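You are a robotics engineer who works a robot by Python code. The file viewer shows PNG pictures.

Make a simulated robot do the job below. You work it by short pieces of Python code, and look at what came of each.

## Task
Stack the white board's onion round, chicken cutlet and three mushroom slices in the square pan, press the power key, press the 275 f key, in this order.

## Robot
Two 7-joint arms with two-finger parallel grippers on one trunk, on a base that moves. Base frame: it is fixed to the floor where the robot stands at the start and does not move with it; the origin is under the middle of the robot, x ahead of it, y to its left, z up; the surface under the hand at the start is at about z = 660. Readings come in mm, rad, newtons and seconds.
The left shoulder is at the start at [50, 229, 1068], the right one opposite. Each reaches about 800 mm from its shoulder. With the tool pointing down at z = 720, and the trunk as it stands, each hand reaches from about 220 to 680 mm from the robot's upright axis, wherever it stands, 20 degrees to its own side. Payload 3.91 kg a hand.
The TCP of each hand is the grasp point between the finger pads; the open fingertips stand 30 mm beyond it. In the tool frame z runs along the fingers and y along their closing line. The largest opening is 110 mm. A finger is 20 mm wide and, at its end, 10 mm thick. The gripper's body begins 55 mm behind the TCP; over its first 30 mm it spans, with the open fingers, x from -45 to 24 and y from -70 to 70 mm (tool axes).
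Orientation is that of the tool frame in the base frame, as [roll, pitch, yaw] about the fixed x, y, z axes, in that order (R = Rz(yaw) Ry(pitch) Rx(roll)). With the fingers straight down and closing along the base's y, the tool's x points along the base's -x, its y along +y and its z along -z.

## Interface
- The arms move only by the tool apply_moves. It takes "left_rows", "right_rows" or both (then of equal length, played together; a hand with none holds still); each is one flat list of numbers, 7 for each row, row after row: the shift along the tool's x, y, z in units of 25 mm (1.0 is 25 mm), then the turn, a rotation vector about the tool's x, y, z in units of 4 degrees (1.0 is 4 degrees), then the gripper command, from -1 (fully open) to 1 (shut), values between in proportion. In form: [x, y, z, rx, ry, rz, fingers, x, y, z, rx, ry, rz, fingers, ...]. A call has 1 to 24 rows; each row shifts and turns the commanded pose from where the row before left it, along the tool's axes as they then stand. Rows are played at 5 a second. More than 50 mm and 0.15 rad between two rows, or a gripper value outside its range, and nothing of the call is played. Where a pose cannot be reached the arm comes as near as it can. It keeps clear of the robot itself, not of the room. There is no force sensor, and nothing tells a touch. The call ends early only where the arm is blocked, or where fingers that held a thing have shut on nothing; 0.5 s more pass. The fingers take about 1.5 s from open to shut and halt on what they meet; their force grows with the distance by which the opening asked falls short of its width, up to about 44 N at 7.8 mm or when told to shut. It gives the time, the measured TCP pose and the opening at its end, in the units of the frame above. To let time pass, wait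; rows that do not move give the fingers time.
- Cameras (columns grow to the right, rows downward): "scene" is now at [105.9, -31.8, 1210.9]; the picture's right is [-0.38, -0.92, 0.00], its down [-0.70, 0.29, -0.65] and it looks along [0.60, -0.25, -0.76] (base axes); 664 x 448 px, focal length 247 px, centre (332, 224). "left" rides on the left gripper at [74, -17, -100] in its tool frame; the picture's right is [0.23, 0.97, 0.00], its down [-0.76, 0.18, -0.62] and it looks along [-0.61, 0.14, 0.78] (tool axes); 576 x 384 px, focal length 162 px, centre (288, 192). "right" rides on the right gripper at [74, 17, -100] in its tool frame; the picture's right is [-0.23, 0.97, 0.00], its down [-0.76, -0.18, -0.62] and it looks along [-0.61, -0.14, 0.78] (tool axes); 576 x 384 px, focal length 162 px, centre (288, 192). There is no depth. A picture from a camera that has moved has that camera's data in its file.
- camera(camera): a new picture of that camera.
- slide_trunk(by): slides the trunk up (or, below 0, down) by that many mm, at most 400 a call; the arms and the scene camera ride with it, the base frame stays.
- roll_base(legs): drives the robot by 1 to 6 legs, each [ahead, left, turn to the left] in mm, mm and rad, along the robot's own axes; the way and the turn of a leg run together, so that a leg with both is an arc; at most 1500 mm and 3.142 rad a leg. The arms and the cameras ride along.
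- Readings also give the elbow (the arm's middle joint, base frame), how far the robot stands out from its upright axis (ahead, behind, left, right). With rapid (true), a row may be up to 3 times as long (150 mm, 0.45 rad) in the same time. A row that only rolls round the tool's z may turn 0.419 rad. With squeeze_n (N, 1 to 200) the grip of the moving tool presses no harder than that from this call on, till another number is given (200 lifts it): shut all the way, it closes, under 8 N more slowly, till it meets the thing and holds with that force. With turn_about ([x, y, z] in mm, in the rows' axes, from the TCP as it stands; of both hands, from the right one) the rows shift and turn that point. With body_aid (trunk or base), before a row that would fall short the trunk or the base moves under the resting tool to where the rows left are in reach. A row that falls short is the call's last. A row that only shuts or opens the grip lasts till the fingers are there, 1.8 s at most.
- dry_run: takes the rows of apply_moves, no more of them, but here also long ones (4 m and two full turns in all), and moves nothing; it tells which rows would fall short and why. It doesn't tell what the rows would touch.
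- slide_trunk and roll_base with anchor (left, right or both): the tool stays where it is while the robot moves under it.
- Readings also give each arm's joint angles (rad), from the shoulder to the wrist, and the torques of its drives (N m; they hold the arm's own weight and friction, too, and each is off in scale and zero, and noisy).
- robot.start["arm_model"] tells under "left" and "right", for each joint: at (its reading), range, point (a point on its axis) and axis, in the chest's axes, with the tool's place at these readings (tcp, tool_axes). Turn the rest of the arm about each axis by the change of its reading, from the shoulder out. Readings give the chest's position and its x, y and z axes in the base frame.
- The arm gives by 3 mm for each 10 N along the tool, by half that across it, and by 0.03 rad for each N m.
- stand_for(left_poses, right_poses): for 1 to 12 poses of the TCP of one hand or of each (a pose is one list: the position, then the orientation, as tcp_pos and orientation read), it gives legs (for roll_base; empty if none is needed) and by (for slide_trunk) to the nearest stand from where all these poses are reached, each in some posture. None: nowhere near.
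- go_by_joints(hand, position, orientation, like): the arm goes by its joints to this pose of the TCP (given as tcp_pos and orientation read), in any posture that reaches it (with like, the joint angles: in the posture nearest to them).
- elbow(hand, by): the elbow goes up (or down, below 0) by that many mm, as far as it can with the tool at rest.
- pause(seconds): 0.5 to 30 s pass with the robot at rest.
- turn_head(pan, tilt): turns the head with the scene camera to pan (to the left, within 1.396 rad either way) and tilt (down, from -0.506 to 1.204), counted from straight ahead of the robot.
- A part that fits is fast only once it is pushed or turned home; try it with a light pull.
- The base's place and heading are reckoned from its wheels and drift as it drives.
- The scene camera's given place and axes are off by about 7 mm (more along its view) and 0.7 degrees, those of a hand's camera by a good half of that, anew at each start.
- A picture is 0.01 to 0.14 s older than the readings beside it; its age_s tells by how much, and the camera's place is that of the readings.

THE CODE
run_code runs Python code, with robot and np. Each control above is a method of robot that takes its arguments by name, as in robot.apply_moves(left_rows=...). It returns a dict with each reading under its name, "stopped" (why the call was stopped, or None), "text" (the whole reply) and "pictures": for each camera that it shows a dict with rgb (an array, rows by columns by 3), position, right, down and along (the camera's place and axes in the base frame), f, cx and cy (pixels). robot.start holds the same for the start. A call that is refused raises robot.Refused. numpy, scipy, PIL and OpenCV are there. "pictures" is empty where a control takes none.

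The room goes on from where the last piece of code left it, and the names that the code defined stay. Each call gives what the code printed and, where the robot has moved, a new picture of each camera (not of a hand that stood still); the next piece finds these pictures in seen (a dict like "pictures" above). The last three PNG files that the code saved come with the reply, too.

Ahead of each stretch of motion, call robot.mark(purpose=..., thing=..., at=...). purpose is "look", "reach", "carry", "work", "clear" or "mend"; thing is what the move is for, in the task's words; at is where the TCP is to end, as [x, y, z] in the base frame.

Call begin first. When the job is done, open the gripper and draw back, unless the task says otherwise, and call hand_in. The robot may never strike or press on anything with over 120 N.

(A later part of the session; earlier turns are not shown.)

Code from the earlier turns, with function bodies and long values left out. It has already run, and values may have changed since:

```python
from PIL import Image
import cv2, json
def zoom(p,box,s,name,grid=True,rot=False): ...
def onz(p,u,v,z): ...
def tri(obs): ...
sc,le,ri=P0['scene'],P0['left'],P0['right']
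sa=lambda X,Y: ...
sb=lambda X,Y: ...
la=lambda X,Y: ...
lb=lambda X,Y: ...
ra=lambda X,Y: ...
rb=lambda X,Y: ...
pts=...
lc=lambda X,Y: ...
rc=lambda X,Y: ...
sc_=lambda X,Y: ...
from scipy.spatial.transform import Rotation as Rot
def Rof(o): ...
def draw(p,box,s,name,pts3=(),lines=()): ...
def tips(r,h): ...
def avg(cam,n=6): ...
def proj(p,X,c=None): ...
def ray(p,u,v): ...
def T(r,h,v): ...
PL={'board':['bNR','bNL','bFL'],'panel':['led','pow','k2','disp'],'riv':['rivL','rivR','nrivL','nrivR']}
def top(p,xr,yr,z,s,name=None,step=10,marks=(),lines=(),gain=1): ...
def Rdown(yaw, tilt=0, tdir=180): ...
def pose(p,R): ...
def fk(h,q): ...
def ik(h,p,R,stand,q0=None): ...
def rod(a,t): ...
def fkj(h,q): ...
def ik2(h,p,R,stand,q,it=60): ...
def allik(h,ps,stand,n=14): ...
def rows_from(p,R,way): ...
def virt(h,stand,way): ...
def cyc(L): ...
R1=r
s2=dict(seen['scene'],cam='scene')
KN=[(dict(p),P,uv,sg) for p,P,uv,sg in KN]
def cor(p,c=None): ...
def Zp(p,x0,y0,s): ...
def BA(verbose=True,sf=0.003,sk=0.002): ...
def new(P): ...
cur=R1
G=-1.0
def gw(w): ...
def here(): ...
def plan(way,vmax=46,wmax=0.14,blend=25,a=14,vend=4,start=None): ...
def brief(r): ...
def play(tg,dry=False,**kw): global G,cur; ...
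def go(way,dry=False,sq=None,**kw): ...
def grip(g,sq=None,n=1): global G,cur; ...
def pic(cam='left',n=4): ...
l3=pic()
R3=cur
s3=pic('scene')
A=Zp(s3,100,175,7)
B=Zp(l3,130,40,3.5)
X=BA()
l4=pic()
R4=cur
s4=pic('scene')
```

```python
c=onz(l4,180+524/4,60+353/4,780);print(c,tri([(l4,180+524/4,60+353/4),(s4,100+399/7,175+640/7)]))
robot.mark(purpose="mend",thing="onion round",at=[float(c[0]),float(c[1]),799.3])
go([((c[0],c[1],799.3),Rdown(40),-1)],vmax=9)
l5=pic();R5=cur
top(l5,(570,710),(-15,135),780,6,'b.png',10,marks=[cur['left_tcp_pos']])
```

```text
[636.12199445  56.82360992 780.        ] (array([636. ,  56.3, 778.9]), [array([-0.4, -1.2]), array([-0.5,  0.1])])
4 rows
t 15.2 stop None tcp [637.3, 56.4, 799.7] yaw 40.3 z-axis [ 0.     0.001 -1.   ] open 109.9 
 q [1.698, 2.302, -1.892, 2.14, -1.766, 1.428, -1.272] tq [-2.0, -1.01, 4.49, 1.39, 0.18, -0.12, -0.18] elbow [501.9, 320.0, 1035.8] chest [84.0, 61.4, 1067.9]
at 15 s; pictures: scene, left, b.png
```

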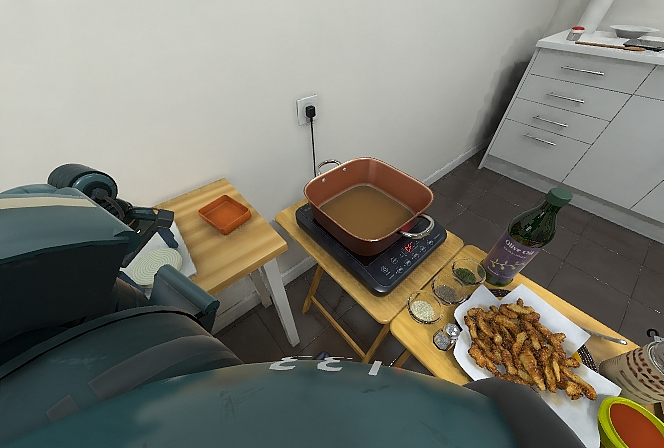

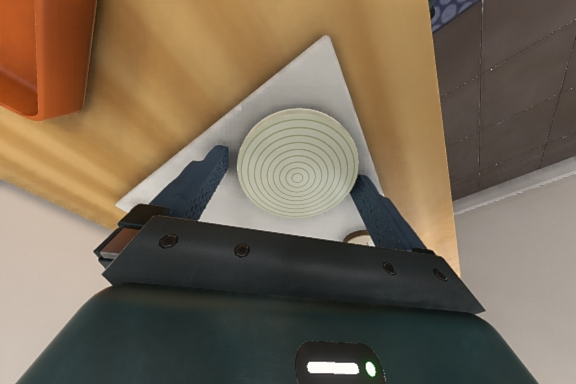

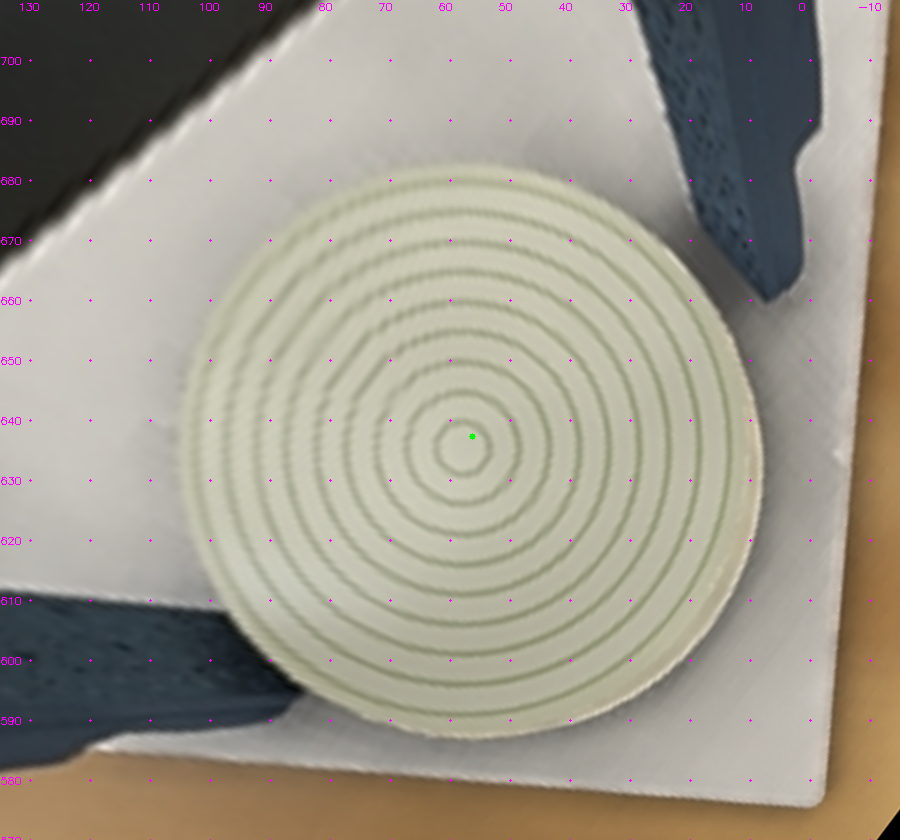

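```python
robot.mark(purpose="reach",thing="onion round",at=list(cur['left_tcp_pos']))
grip(1,sq=15);Rg1=cur
PAN=np.array([474.,-430.])
if 88<cur['left_opening']<99:
    robot.mark(purpose="carry",thing="onion round",at=[474,-430,751])
    go([((637,56,880),Rdown(40),1),((590,-200,895),Rdown(20),1),((*PAN,890),Rdown(0),1),((*PAN,785),Rdown(0),1)],blend=28)
    l6=pic();s6=pic('scene');R6=cur
    draw(s6,(280,130,460,300),6,'a.png',lines=tips(R6,'left'),pts3=[X[k] for k in('pow','rivL','rivR')])
```

```text
t 16.8 stop None tcp [636.5, 56.3, 798.9] yaw 40.1 z-axis [-0.001 -0.    -1.   ] open 94.8 
 q [1.696, 2.304, -1.892, 2.143, -1.766, 1.426, -1.272] tq [-2.3, -1.29, 4.5, 0.62, 0.11, 0.05, -0.04] elbow [501.9, 320.0, 1035.8] chest [84.0, 61.4, 1067.9]
18 rows
t 20.8 stop None tcp [473.8, -428.7, 782.5] yaw -0.3 z-axis [-0.002  0.003 -1.   ] open 94.8 
 q [1.454, 0.595, -1.682, 1.159, -1.587, 1.37, -1.272] tq [15.77, 1.09, 5.65, 0.05, -0.09, -0.04, -0.09] elbow [540.3, -140.8, 1030.6] chest [84.2, 61.3, 1067.6]
at 21 s; pictures: scene, left, a.png
```

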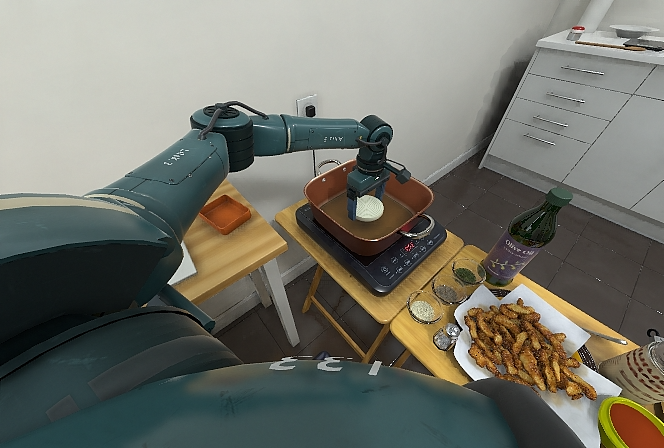

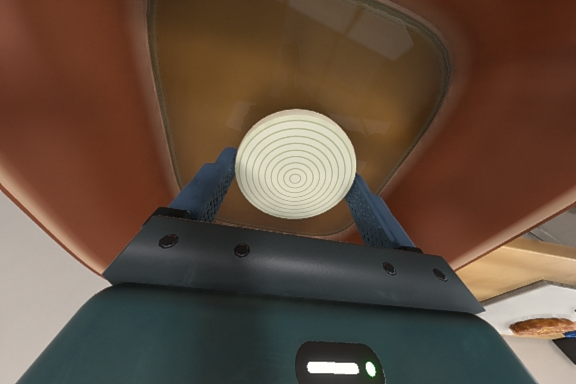

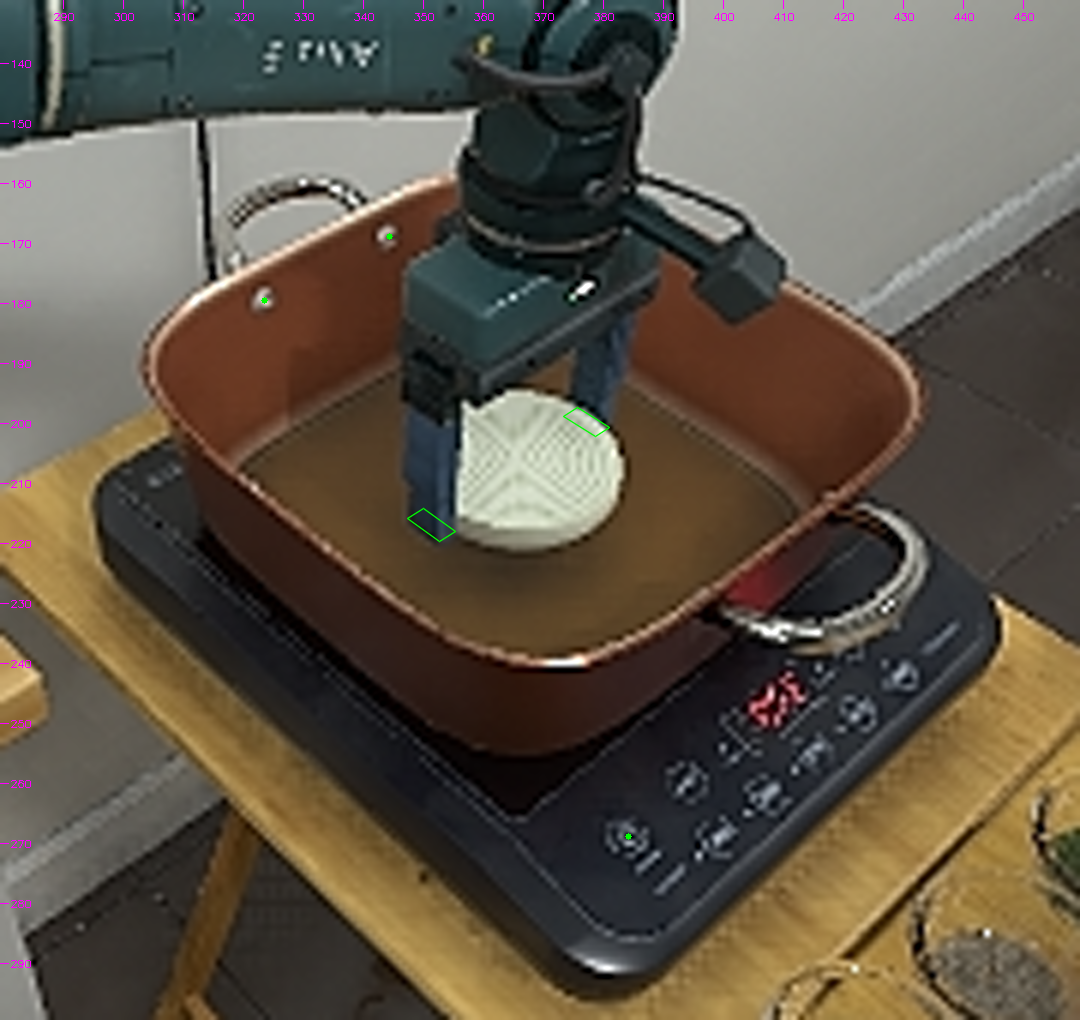

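```python
Image.fromarray(np.vstack([np.hstack([top(p,(340,610),(-565,-295),720,2.2,None,20) for p in q]) for q in((l6,s2),(ri,le))])).save('b.png')
zoom(l6,(490,295,576,355),10,'a.png')
```

```text
at 21 s; pictures: b.png, a.png
```

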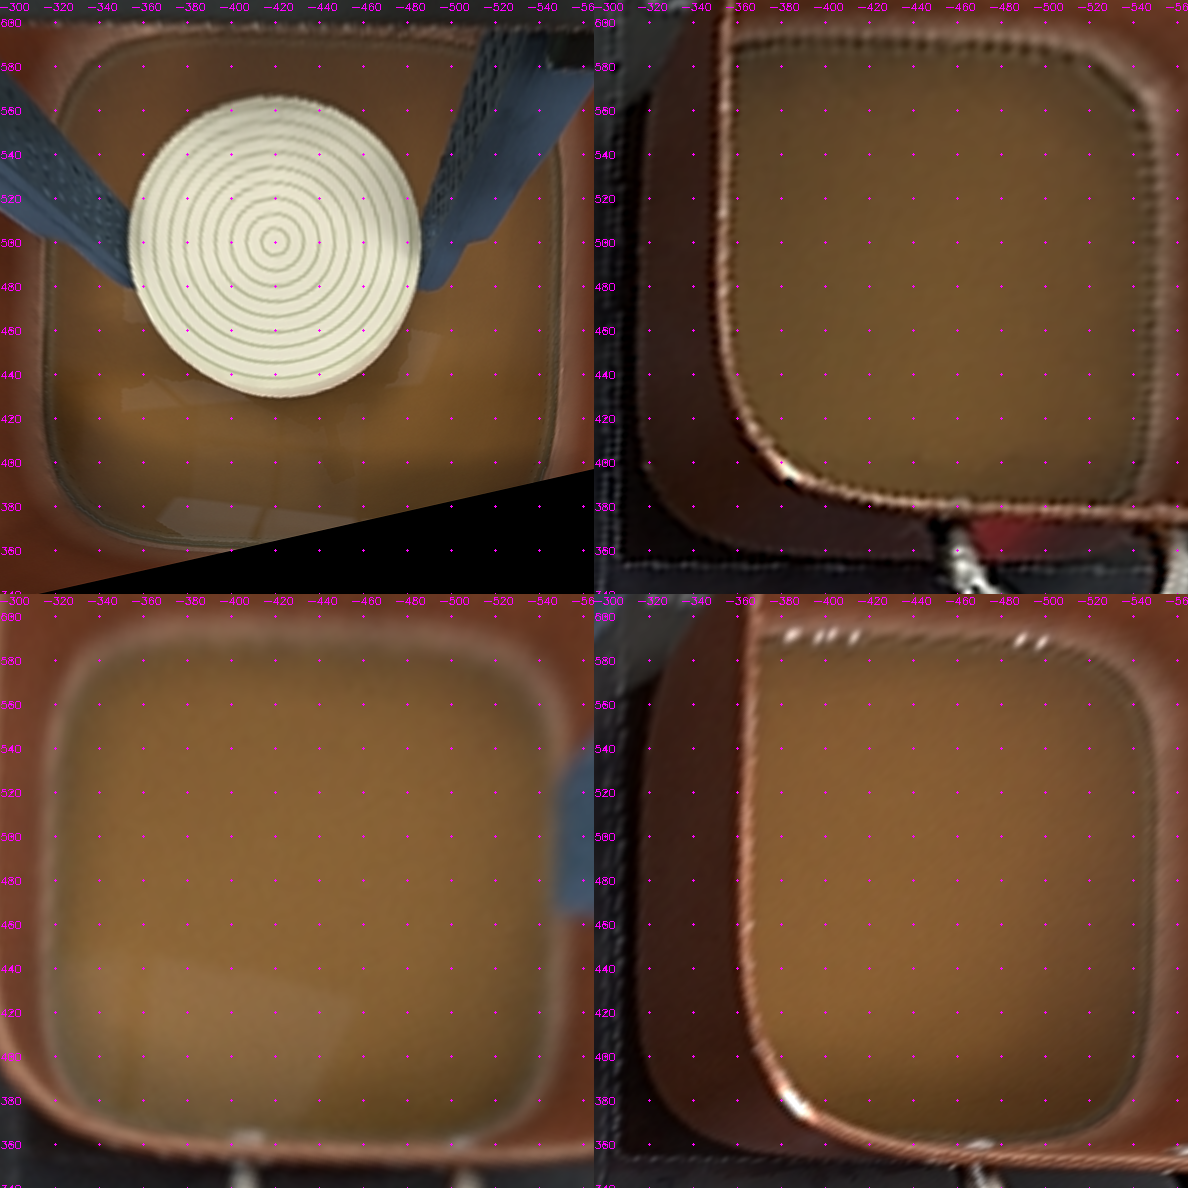

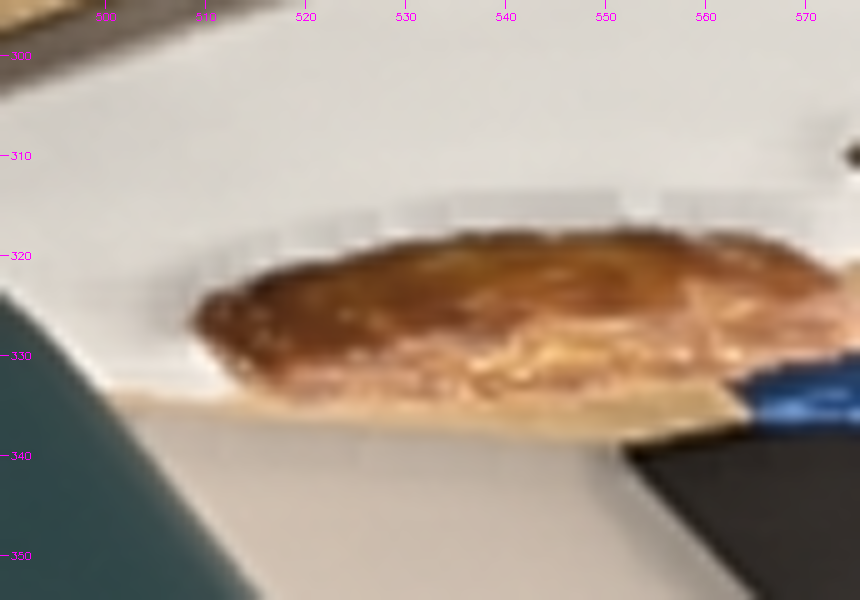

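```python
robot.mark(purpose="carry",thing="onion round",at=[474,-430,750])
go([((*PAN,750),Rdown(0),1)],vmax=12,vend=2)
l7=pic();R7=cur
robot.mark(purpose="clear",thing="onion round",at=[474,-430,750])
grip(-1)
l8=pic();s8=pic('scene');R8=cur
Image.fromarray(np.hstack([top(p,(410,540),(-500,-360),731,4,None,10) for p in (l7,l8)])).save('b.png')
draw(s8,(320,170,420,250),10,'a.png',lines=tips(R8,'left'))
Image.fromarray(np.hstack([cv2.resize(p['rgb'][100:230,225:370],None,fx=3,fy=3,interpolation=cv2.INTER_CUBIC) for p in (l6,l7,l8)])).save('c.png')
```

```text
4 rows
t 21.9 stop None tcp [474.4, -428.9, 755.9] yaw -0.1 z-axis [-0.002  0.001 -1.   ] open 94.8 
 q [1.403, 0.571, -1.689, 1.11, -1.602, 1.321, -1.293] tq [12.9, 1.27, 3.6, -0.12, -0.29, -0.45, -0.08] elbow [535.9, -145.5, 1019.9] chest [84.7, 60.6, 1066.5]
t 22.5 stop None tcp [474.9, -429.0, 755.9] yaw 0.4 z-axis [-0.001  0.002 -1.   ] open 109.6 
 q [1.405, 0.572, -1.691, 1.112, -1.604, 1.321, -1.283] tq [11.52, 0.19, 3.44, -0.03, 0.22, 0.01, -0.08] elbow [535.9, -145.5, 1019.9] chest [84.9, 60.2, 1066.3]
at 23 s; pictures: scene, left, b.png, a.png, c.png
```

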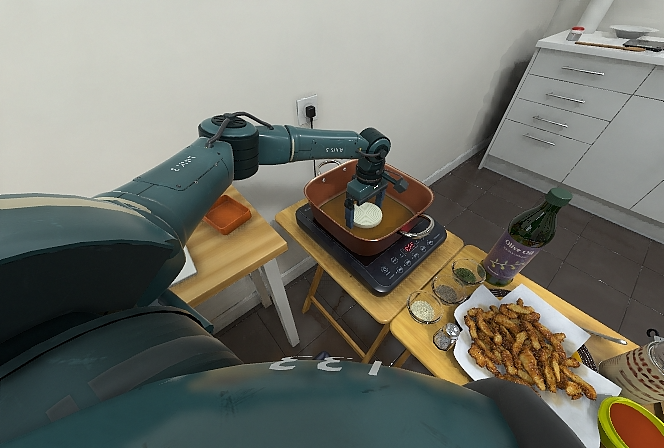

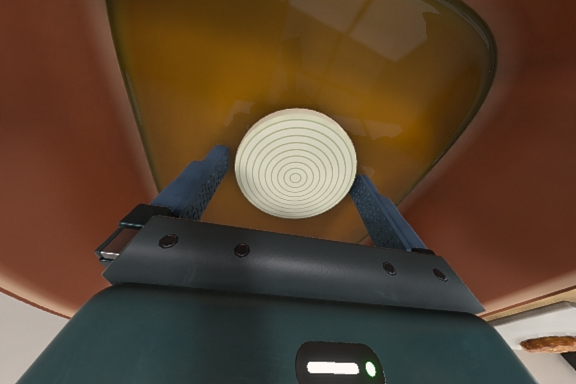

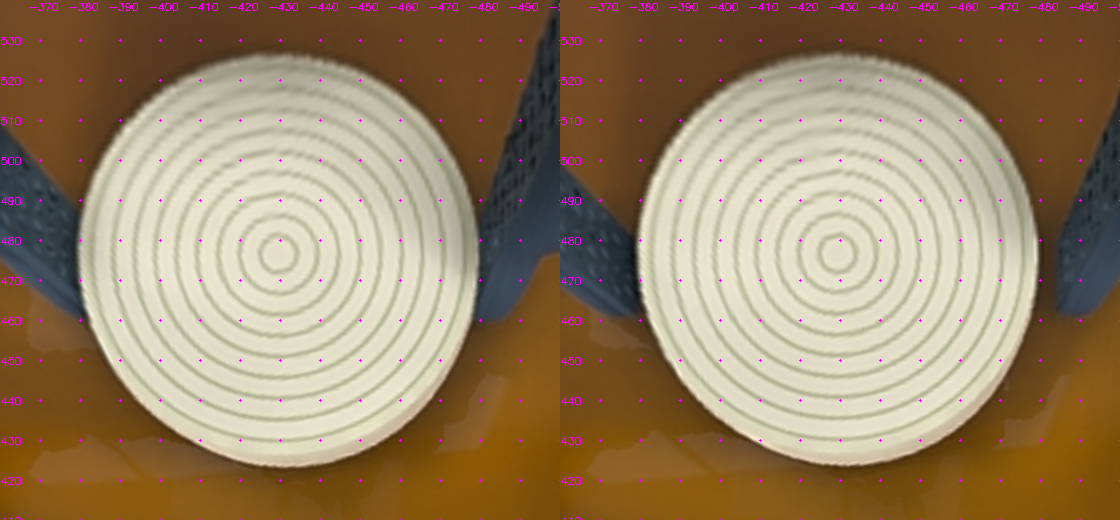

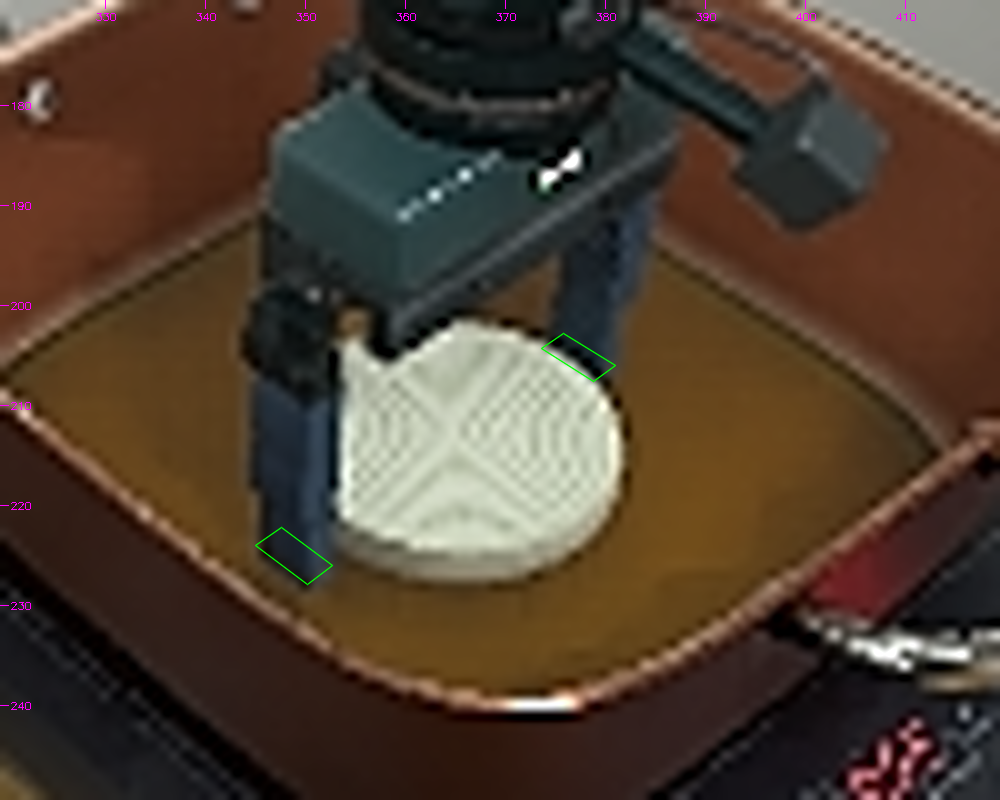

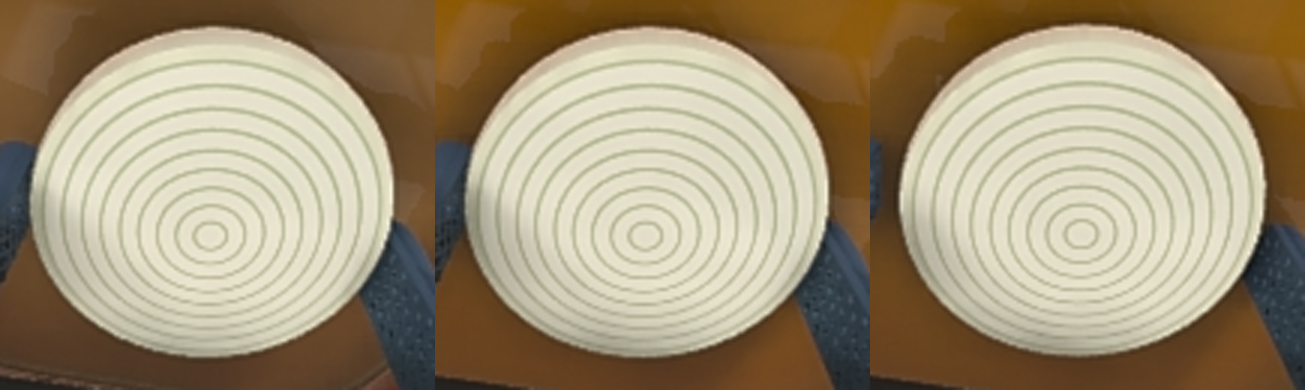

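```python
ON=onz(l8,225+(1081-870)/3,100+234/3,737);print(ON)
robot.mark(purpose="reach",thing="chicken cutlet",at=[724,197,799])
go([((474.5,-429.3,890),Rdown(0),-1),((640,-130,900),Rdown(45),-1),((724,197,900),Rdown(90),-1),((724,197,850),Rdown(90),-1)],blend=28)
l9=pic();R9=cur
top(l9,(590,830),(60,300),778,4.5,'b.png',10,marks=[cur['left_tcp_pos']])
```

```text
[ 472.65551641 -430.78011921  737.        ]
22 rows
t 28.0 stop None tcp [728.0, 195.2, 846.7] yaw 89.8 z-axis [ 0.001 -0.007 -1.   ] open 109.7 
 q [1.751, 2.449, -1.662, 1.723, -1.7, 1.613, -0.997] tq [-5.15, -1.85, 6.12, 0.28, 0.03, -0.03, -0.12] elbow [465.8, 341.7, 1025.0] chest [84.5, 59.5, 1067.4]
at 28 s; pictures: scene, left, b.png
```

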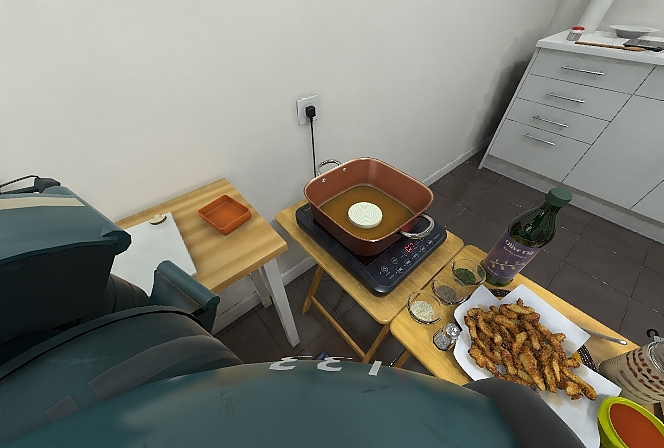

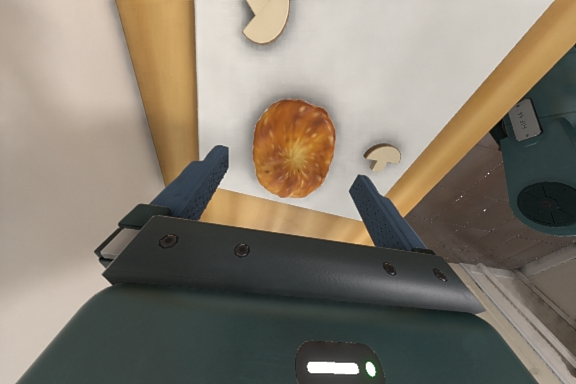

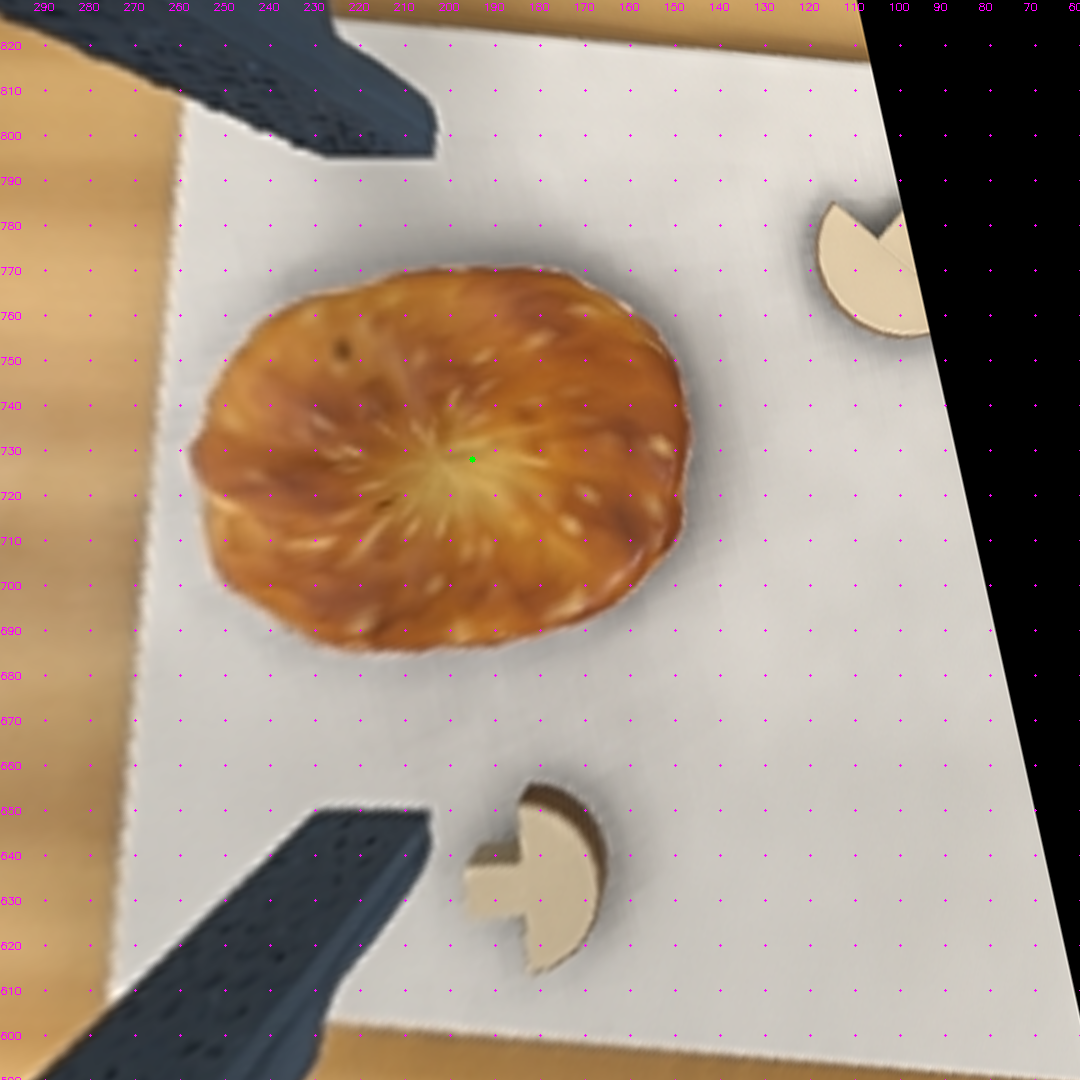

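```python
def fromtop(p,xr,yr,z,s): 
    def f(Xp,Yp): 
        u=proj(p,[xr[1]-Yp/s,yr[1]-Xp/s,z]);return (p,u[0],u[1])
    return f
A=fromtop(l9,(590,830),(60,300),778,4.5);B=fromtop(l3,(560,850),(-20,300),780,3.6)
for n,a,b in [('spot1',(660,445),(531,419)),('spot2',(571,524),(462,482)),('spot3',(577,604),(459,543)),('m1tip top',(520,799),(438,724)),('m1 stem',(465,868),(393,775)),('m2tip',(834,201),(683,246)),('m2in',(877,238),(719,277))]: print(n,tri([A(*a),B(*b)]))
robot.mark(purpose="reach",thing="chicken cutlet",at=[728,200,799])
go([((728.3,200,822),Rdown(94),gw(105)),((728.3,200,799),Rdown(94),gw(105))],vmax=16,blend=8)
l10=pic();R10=cur
top(l10,(640,820),(110,290),778,5,'b.png',10,marks=[cur['left_tcp_pos']])
```

```text
spot1 (array([732.1, 152. , 781.6]), [array([-0.4, -1. ]), array([0.5, 0.2])])
spot2 (array([714.9, 171.3, 781.4]), [array([-0.3, -0.9]), array([0.5, 0.3])])
spot3 (array([697.6, 170.2, 782.8]), [array([-0.1, -0.3]), array([0.2, 0.1])])
m1tip top (array([650.2, 185.6, 773.4]), [array([-0.2, -0.6]), array([0.4, 0.2])])
m1 stem (array([635.2, 197.6, 774.5]), [array([-0.2, -0.6]), array([0.4, 0.3])])
m2tip (array([786.6, 113.8, 774.6]), [array([-0.7, -1.3]), array([0.5, 0. ])])
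m2in (array([778.4, 103.9, 773.9]), [array([-0.7, -1.6]), array([0.6, 0. ])])
4 rows
t 29.2 stop None tcp [728.0, 200.5, 799.1] yaw 93.9 z-axis [ 0.001  0.004 -1.   ] open 106.4 
 q [1.808, 2.456, -1.805, 1.684, -1.766, 1.515, -0.946] tq [-5.14, -1.94, 4.93, 0.76, 0.12, -0.03, -0.13] elbow [462.0, 340.2, 1008.8] chest [84.0, 59.9, 1068.7]
at 29 s; pictures: scene, left, b.png
```

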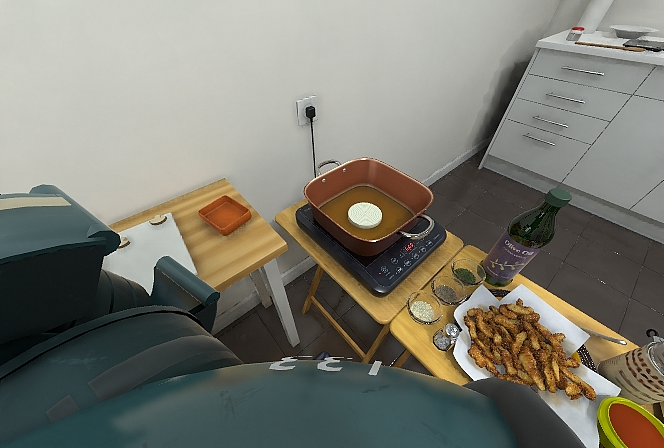

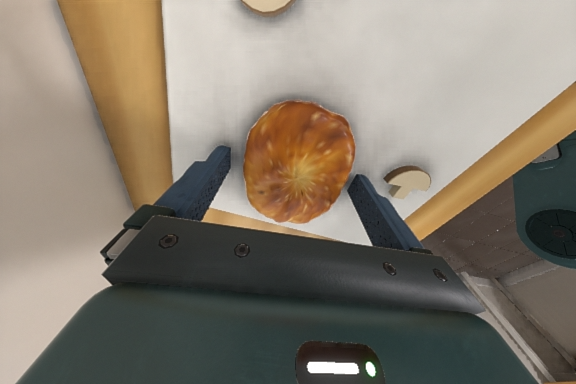

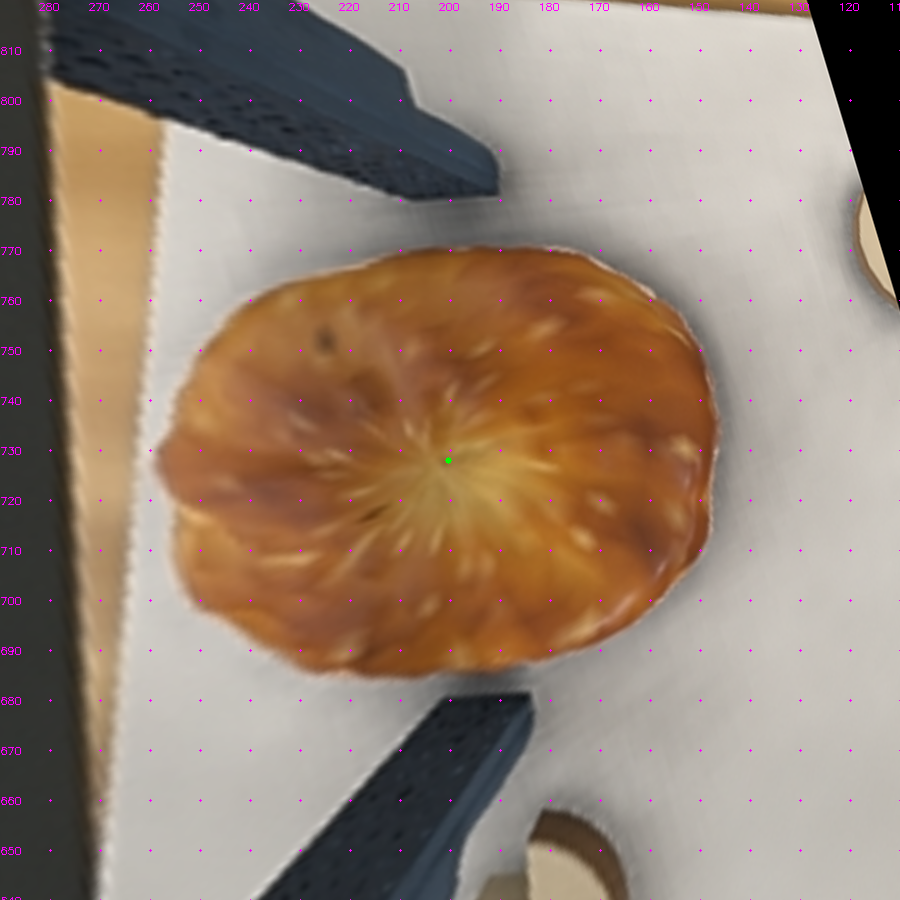

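```python
LASTR=Rdown(94)
def here():
    R=Rof(cur['left_orientation'])
    d=Rot.from_matrix(R.T@LASTR).as_rotvec()
    if np.linalg.norm(d)<0.02: R=R@Rot.from_rotvec(d*.6).as_matrix()
    return np.array(cur['left_tcp_pos'],float),R
_play=play
def play(tg,dry=False,**kw):
    global LASTR
    r=_play(tg,dry,**kw)
    if r is not None: LASTR=tg[-1][1]
    return r
grip(1,sq=15);Rg2=cur;l11=pic()
if 74<cur['left_opening']<90:
    robot.mark(purpose="carry",thing="chicken cutlet",at=[473,-430.5,770])
    go([((728,200,885),Rdown(94),1),((640,-130,900),Rdown(47),1),((473,-430.5,895),Rdown(0),1),((473,-430.5,795),Rdown(0),1)],blend=26)
    l12=pic();s12=pic('scene');R12=cur
    draw(s12,(320,160,420,245),10,'a.png',lines=tips(R12,'left'))
    Image.fromarray(np.hstack([cv2.resize(p['rgb'][90:235,220:375],None,fx=3,fy=3,interpolation=cv2.INTER_CUBIC) for p in (l10,l11,l12)])).save('c.png')
```

```text
t 31.8 stop None tcp [728.2, 199.7, 801.6] yaw 93.7 z-axis [-0.     0.001 -1.   ] open 80.7 
 q [1.805, 2.459, -1.803, 1.686, -1.761, 1.511, -0.948] tq [-5.44, -2.58, 5.01, 0.51, -0.51, -0.23, -0.04] elbow [461.5, 344.4, 1009.6] chest [84.0, 59.8, 1068.5]
22 rows
t 37.3 stop None tcp [472.9, -431.2, 787.6] yaw 0.1 z-axis [ 0.002  0.012 -1.   ] open 80.1 
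 q [1.471, 0.576, -1.702, 1.133, -1.569, 1.379, -1.276] tq [16.83, 1.09, 5.51, 0.16, -0.04, 0.05, -0.12] elbow [536.8, -148.1, 1037.0] chest [85.7, 60.6, 1068.3]
at 37 s; pictures: scene, left, a.png, c.png
```

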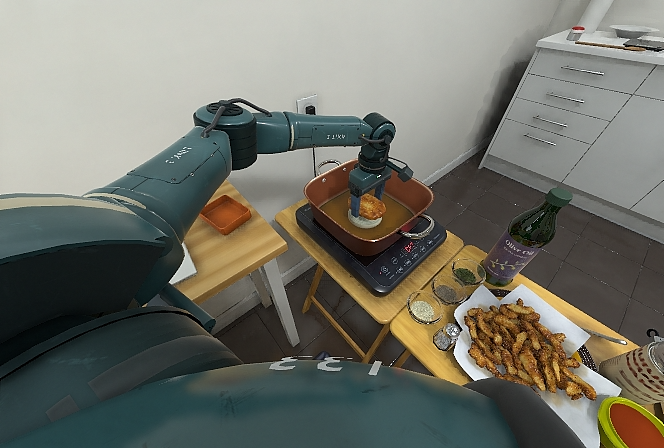

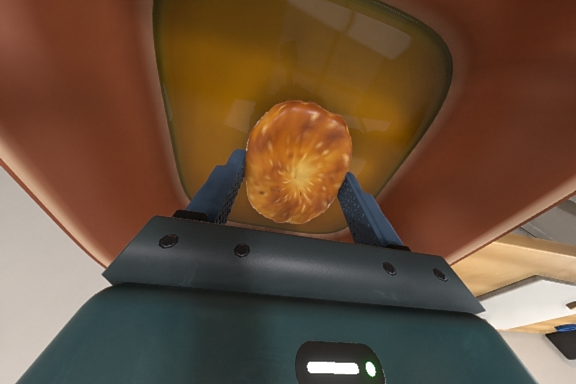

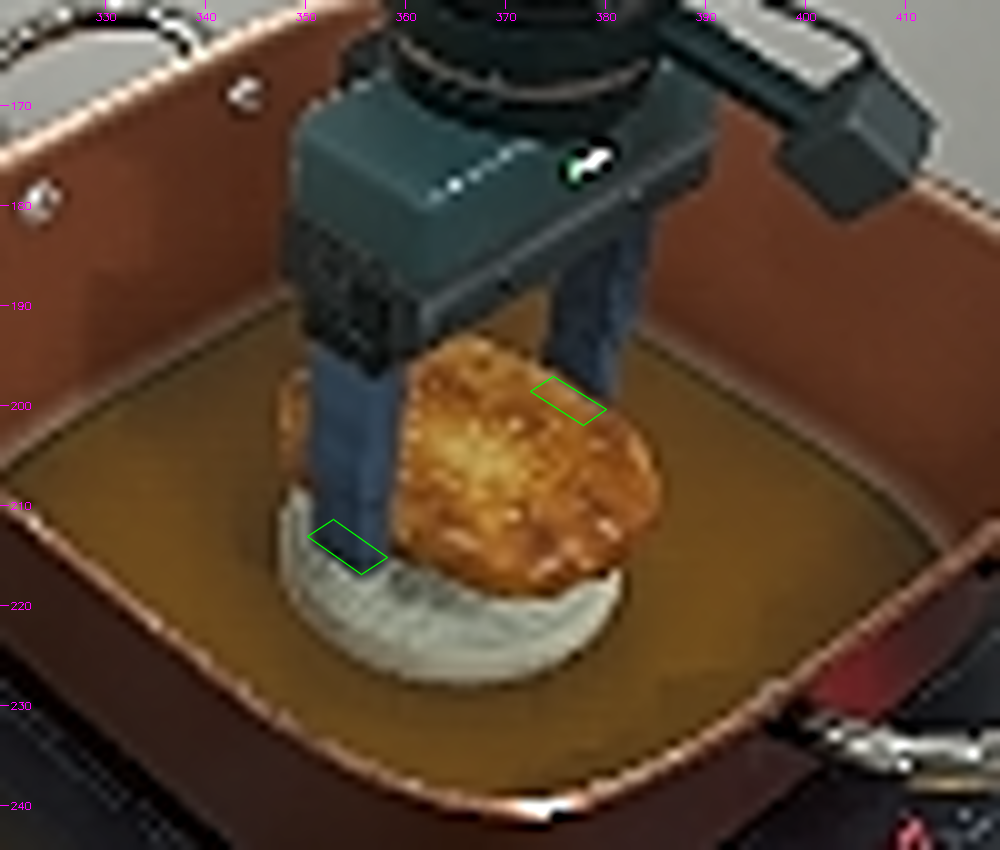

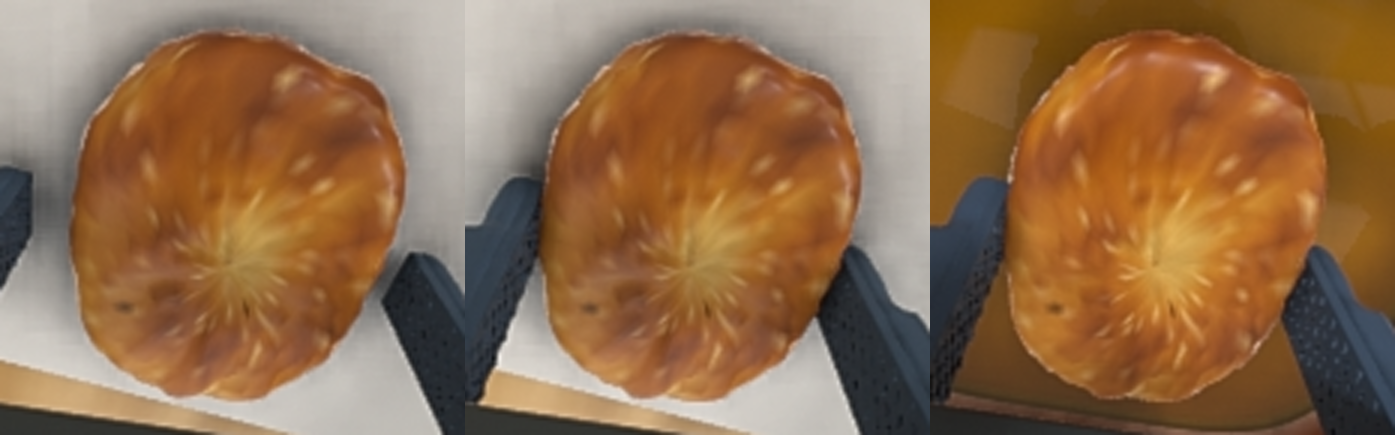

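```python
def here(): return np.array(cur['left_tcp_pos'],float),Rof(cur['left_orientation'])
robot.mark(purpose="carry",thing="chicken cutlet",at=[473,-430.5,770])
go([((473,-430.5,769.5),Rdown(0),1)],vmax=9,vend=2)
l13=pic();R13=cur
robot.mark(purpose="clear",thing="chicken cutlet",at=[473,-430.5,770])
grip(gw(102))
l14=pic();s14=pic('scene');R14=cur
draw(s14,(320,160,420,245),10,'a.png',lines=tips(R14,'left'))
Image.fromarray(np.hstack([cv2.resize(p['rgb'][90:235,220:375],None,fx=3,fy=3,interpolation=cv2.INTER_CUBIC) for p in (l12,l13,l14)])).save('c.png')
# height map of the cutlet from its pictures on the board
from scipy.ndimage import gaussian_filter as gf
def sweep(pa,pb,xr,yr,zs,sg=5):
    sc_=[]
    for z in zs:
        a,b=[top(p,xr,yr,z,1,None,0)[...,1].astype(float) for p in (pa,pb)]
        a=gf(a,1)-gf(a,4);b=gf(b,1)-gf(b,4)
        sc_.append(gf(a*b,sg)/np.sqrt(gf(a*a,sg)*gf(b*b,sg)+1e-6))
    sc_=np.array(sc_);return zs[sc_.argmax(0)],sc_.max(0)
np.set_printoptions(linewidth=200,suppress=True)
for pa,pb in((l9,l10),(l3,l10)):
    H,Q=sweep(pa,pb,(680,776),(140,260),np.arange(768,795,.5));print(np.where(Q>.6,H-766,0)[4::8,4::8].round())
```

```text
3 rows
t 38.3 stop None tcp [472.6, -431.5, 770.5] yaw 0.1 z-axis [-0.005 -0.008 -1.   ] open 80.1 
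 q [1.44, 0.581, -1.705, 1.134, -1.585, 1.33, -1.276] tq [16.01, 0.91, 6.44, 0.21, 0.11, -0.17, -0.11] elbow [539.0, -147.1, 1031.3] chest [85.7, 60.6, 1068.3]
t 39.1 stop None tcp [474.2, -430.3, 769.4] yaw 0.1 z-axis [-0.005 -0.008 -1.   ] open 102.7 
 q [1.438, 0.579, -1.703, 1.129, -1.583, 1.33, -1.281] tq [15.65, 0.0, 5.16, -0.58, 0.07, -0.01, -0.04] elbow [537.3, -145.8, 1030.0] chest [85.6, 60.6, 1068.3]
[[ 6. 10. 12.  2.  9. 10. 16.  2.  2.  5. 14. 22. 20. 28. 28.]
 [11. 11. 13. 14. 14. 16. 15. 18.  8. 14. 16. 19. 20. 20. 26.]
 [12. 12. 14. 14. 16. 16. 16. 14. 14. 16. 17. 19. 20. 14. 14.]
 [12. 14. 14. 16. 16. 16. 16. 16. 16. 16. 17. 17. 12.  7. 12.]
 [13. 14. 15. 17. 18. 16. 16. 16. 17. 16. 17. 17. 18. 18. 19.]
 [14. 14. 16. 18. 17. 17. 18. 17. 16. 17. 17. 17. 18. 18. 17.]
 [14. 16. 18. 18. 18. 17. 18. 16. 16. 17. 18. 18. 16. 16. 19.]
 [15. 16. 17. 18. 18. 18. 18. 18. 16. 16. 18. 18. 16. 15. 14.]
 [15. 16. 16. 18. 18. 18. 19. 18. 18. 17. 17. 17. 14. 14. 14.]
 [16. 16. 16. 16. 16. 16. 17. 18. 16. 13. 16. 16. 14. 12. 11.]
 [16. 16. 15. 15. 16. 16. 16. 17.  0. 10. 15. 16. 15.  8.  8.]
 [13. 14. 14. 14. 15. 15. 14.  0.  0.  0. 11. 15. 14.  2.  2.]]
[[ 0.  0. 24.  0.  0.  0.  0.  0.  0.  0.  0.  0.  0.  0.  2.]
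 [ 0.  0.  0.  0.  0.  0.  0.  0.  0.  0.  0.  0.  0.  0.  0.]
 [ 0.  0.  0.  0.  0.  0.  0.  0.  0.  0.  0.  0.  0.  0.  8.]
 [ 0.  0.  0.  0.  0.  0.  0.  0.  0.  0.  0.  0.  0. 10. 10.]
 [ 0.  0.  0.  0.  0.  0.  0.  0.  0.  0.  0.  0. 17.  3.  4.]
 [ 0.  0.  0.  0.  0.  0.  0.  0.  0.  0. 16. 16.  0.  2.  2.]
 [ 0.  0.  0.  0.  0.  0.  0.  0. 16. 17. 17.  0.  0.  4.  4.]
 [ 0.  0.  0.  0.  0.  0.  0.  0. 17. 18.  0.  0.  0.  5.  4.]
 [ 0.  0.  0.  0.  0.  0.  0. 17. 17. 17. 17.  0.  0.  6.  6.]
 [ 0.  0.  0.  0.  0.  0.  0.  0. 17. 18. 17.  0.  6.  0.  0.]
 [ 0.  0.  0.  0. 12. 10.  0.  0.  0.  0.  0.  0.  0.  0.  2.]
 [ 0.  0.  0. 14. 12. 10. 11.  0.  0.  7.  0.  0.  0. 28. 26.]]
at 39 s; pictures: scene, left, a.png, c.png
```

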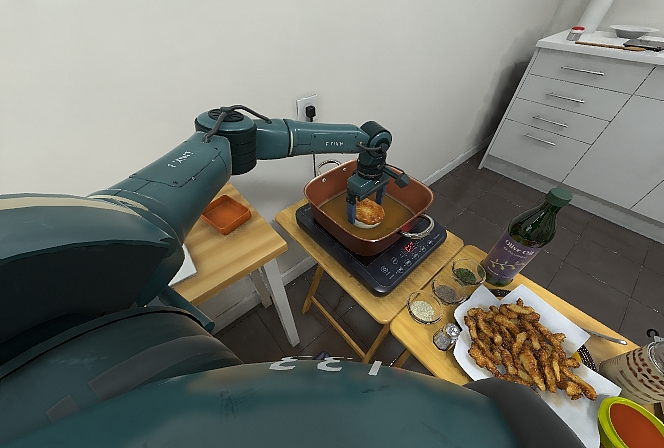

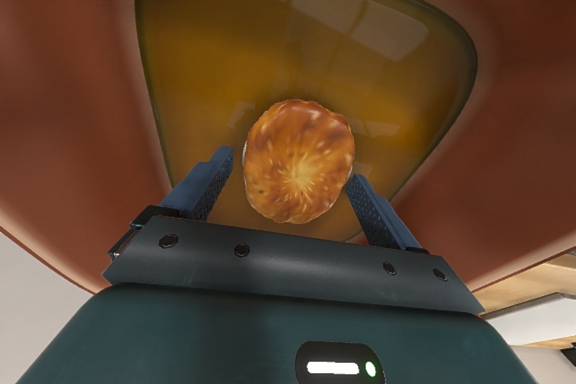

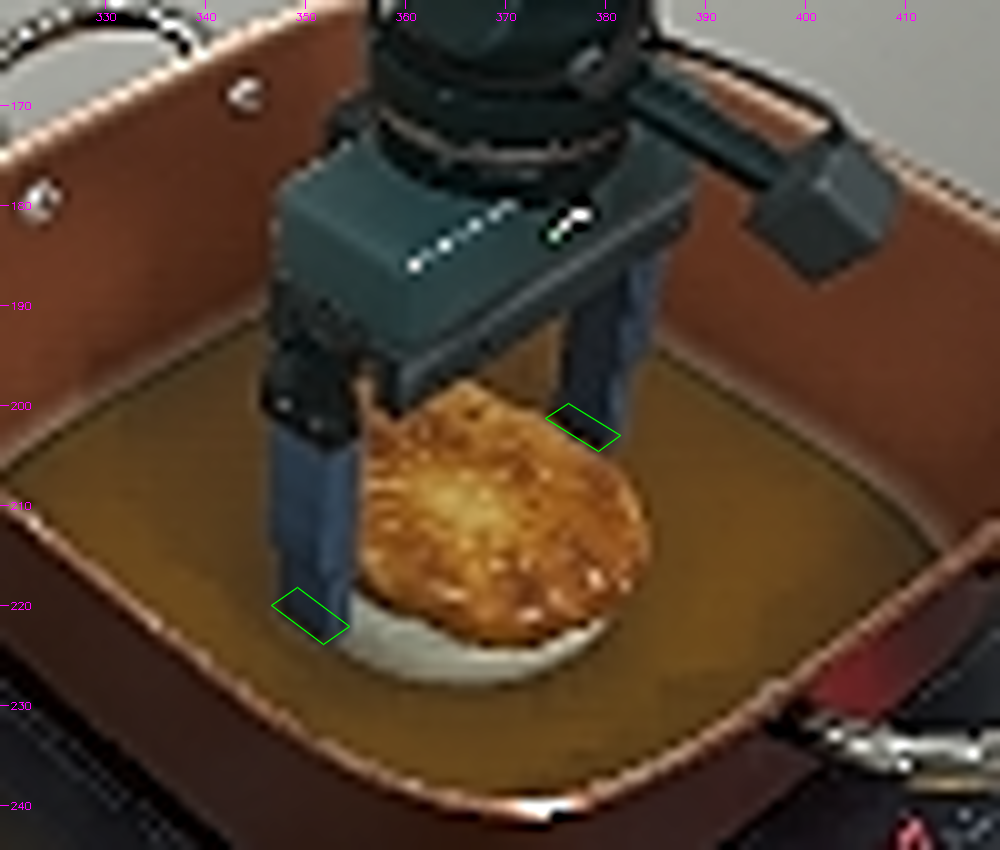

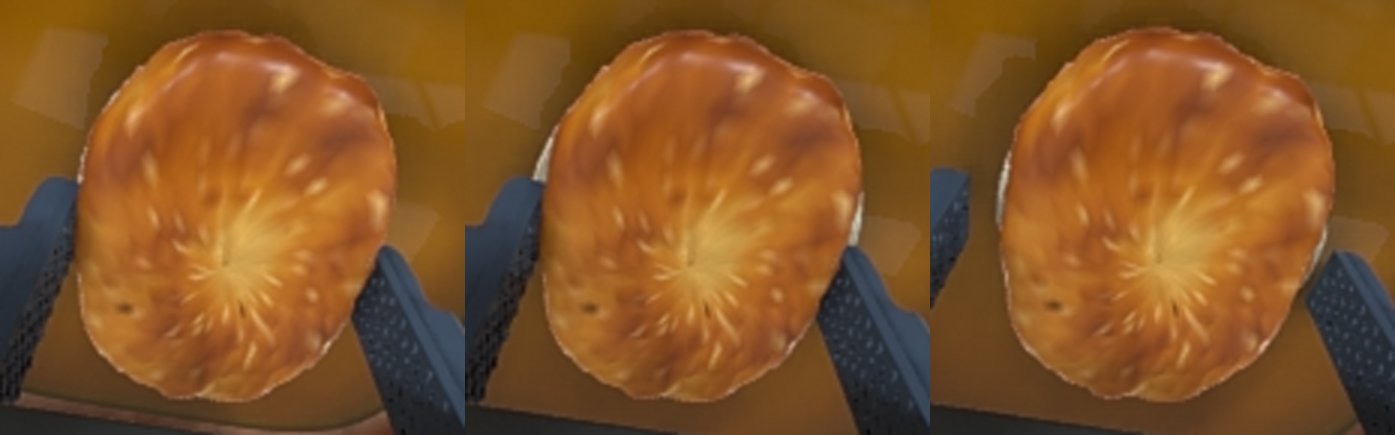

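```python
LASTR=Rof(cur['left_orientation'])
def here():
    R=Rof(cur['left_orientation'])
    d=Rot.from_matrix(R.T@LASTR).as_rotvec()
    if np.linalg.norm(d)<0.03: R=R@Rot.from_rotvec(d*.6).as_matrix()
    return np.array(cur['left_tcp_pos'],float),R
robot.mark(purpose="reach",thing="mushroom slice",at=[631,184.7,798])
go([((474,-430.5,890),Rdown(0),G),((630,-130,900),Rdown(47),gw(70)),((631,184.7,895),Rdown(93),gw(60)),((631,184.7,840),Rdown(93),gw(60))],blend=28)
l15=pic();R15=cur
top(l15,(580,690),(130,240),774,8,'b.png',10,marks=[cur['left_tcp_pos']])
s15=pic('scene')
top(s15,(400,550),(-505,-355),751,6,'a.png',10)
```

```text
21 DRY left hand would fall short: row 18, 19, 20, 21 (row 18: joint 2 at its end (1 is at the shoulder); short by 30.0 mm and 0.07 rad; another posture of the arm reaches the last pose; with body_aid the robot looks for a place from which the rows are in reach)
at 39 s; pictures: scene, b.png, a.png
```

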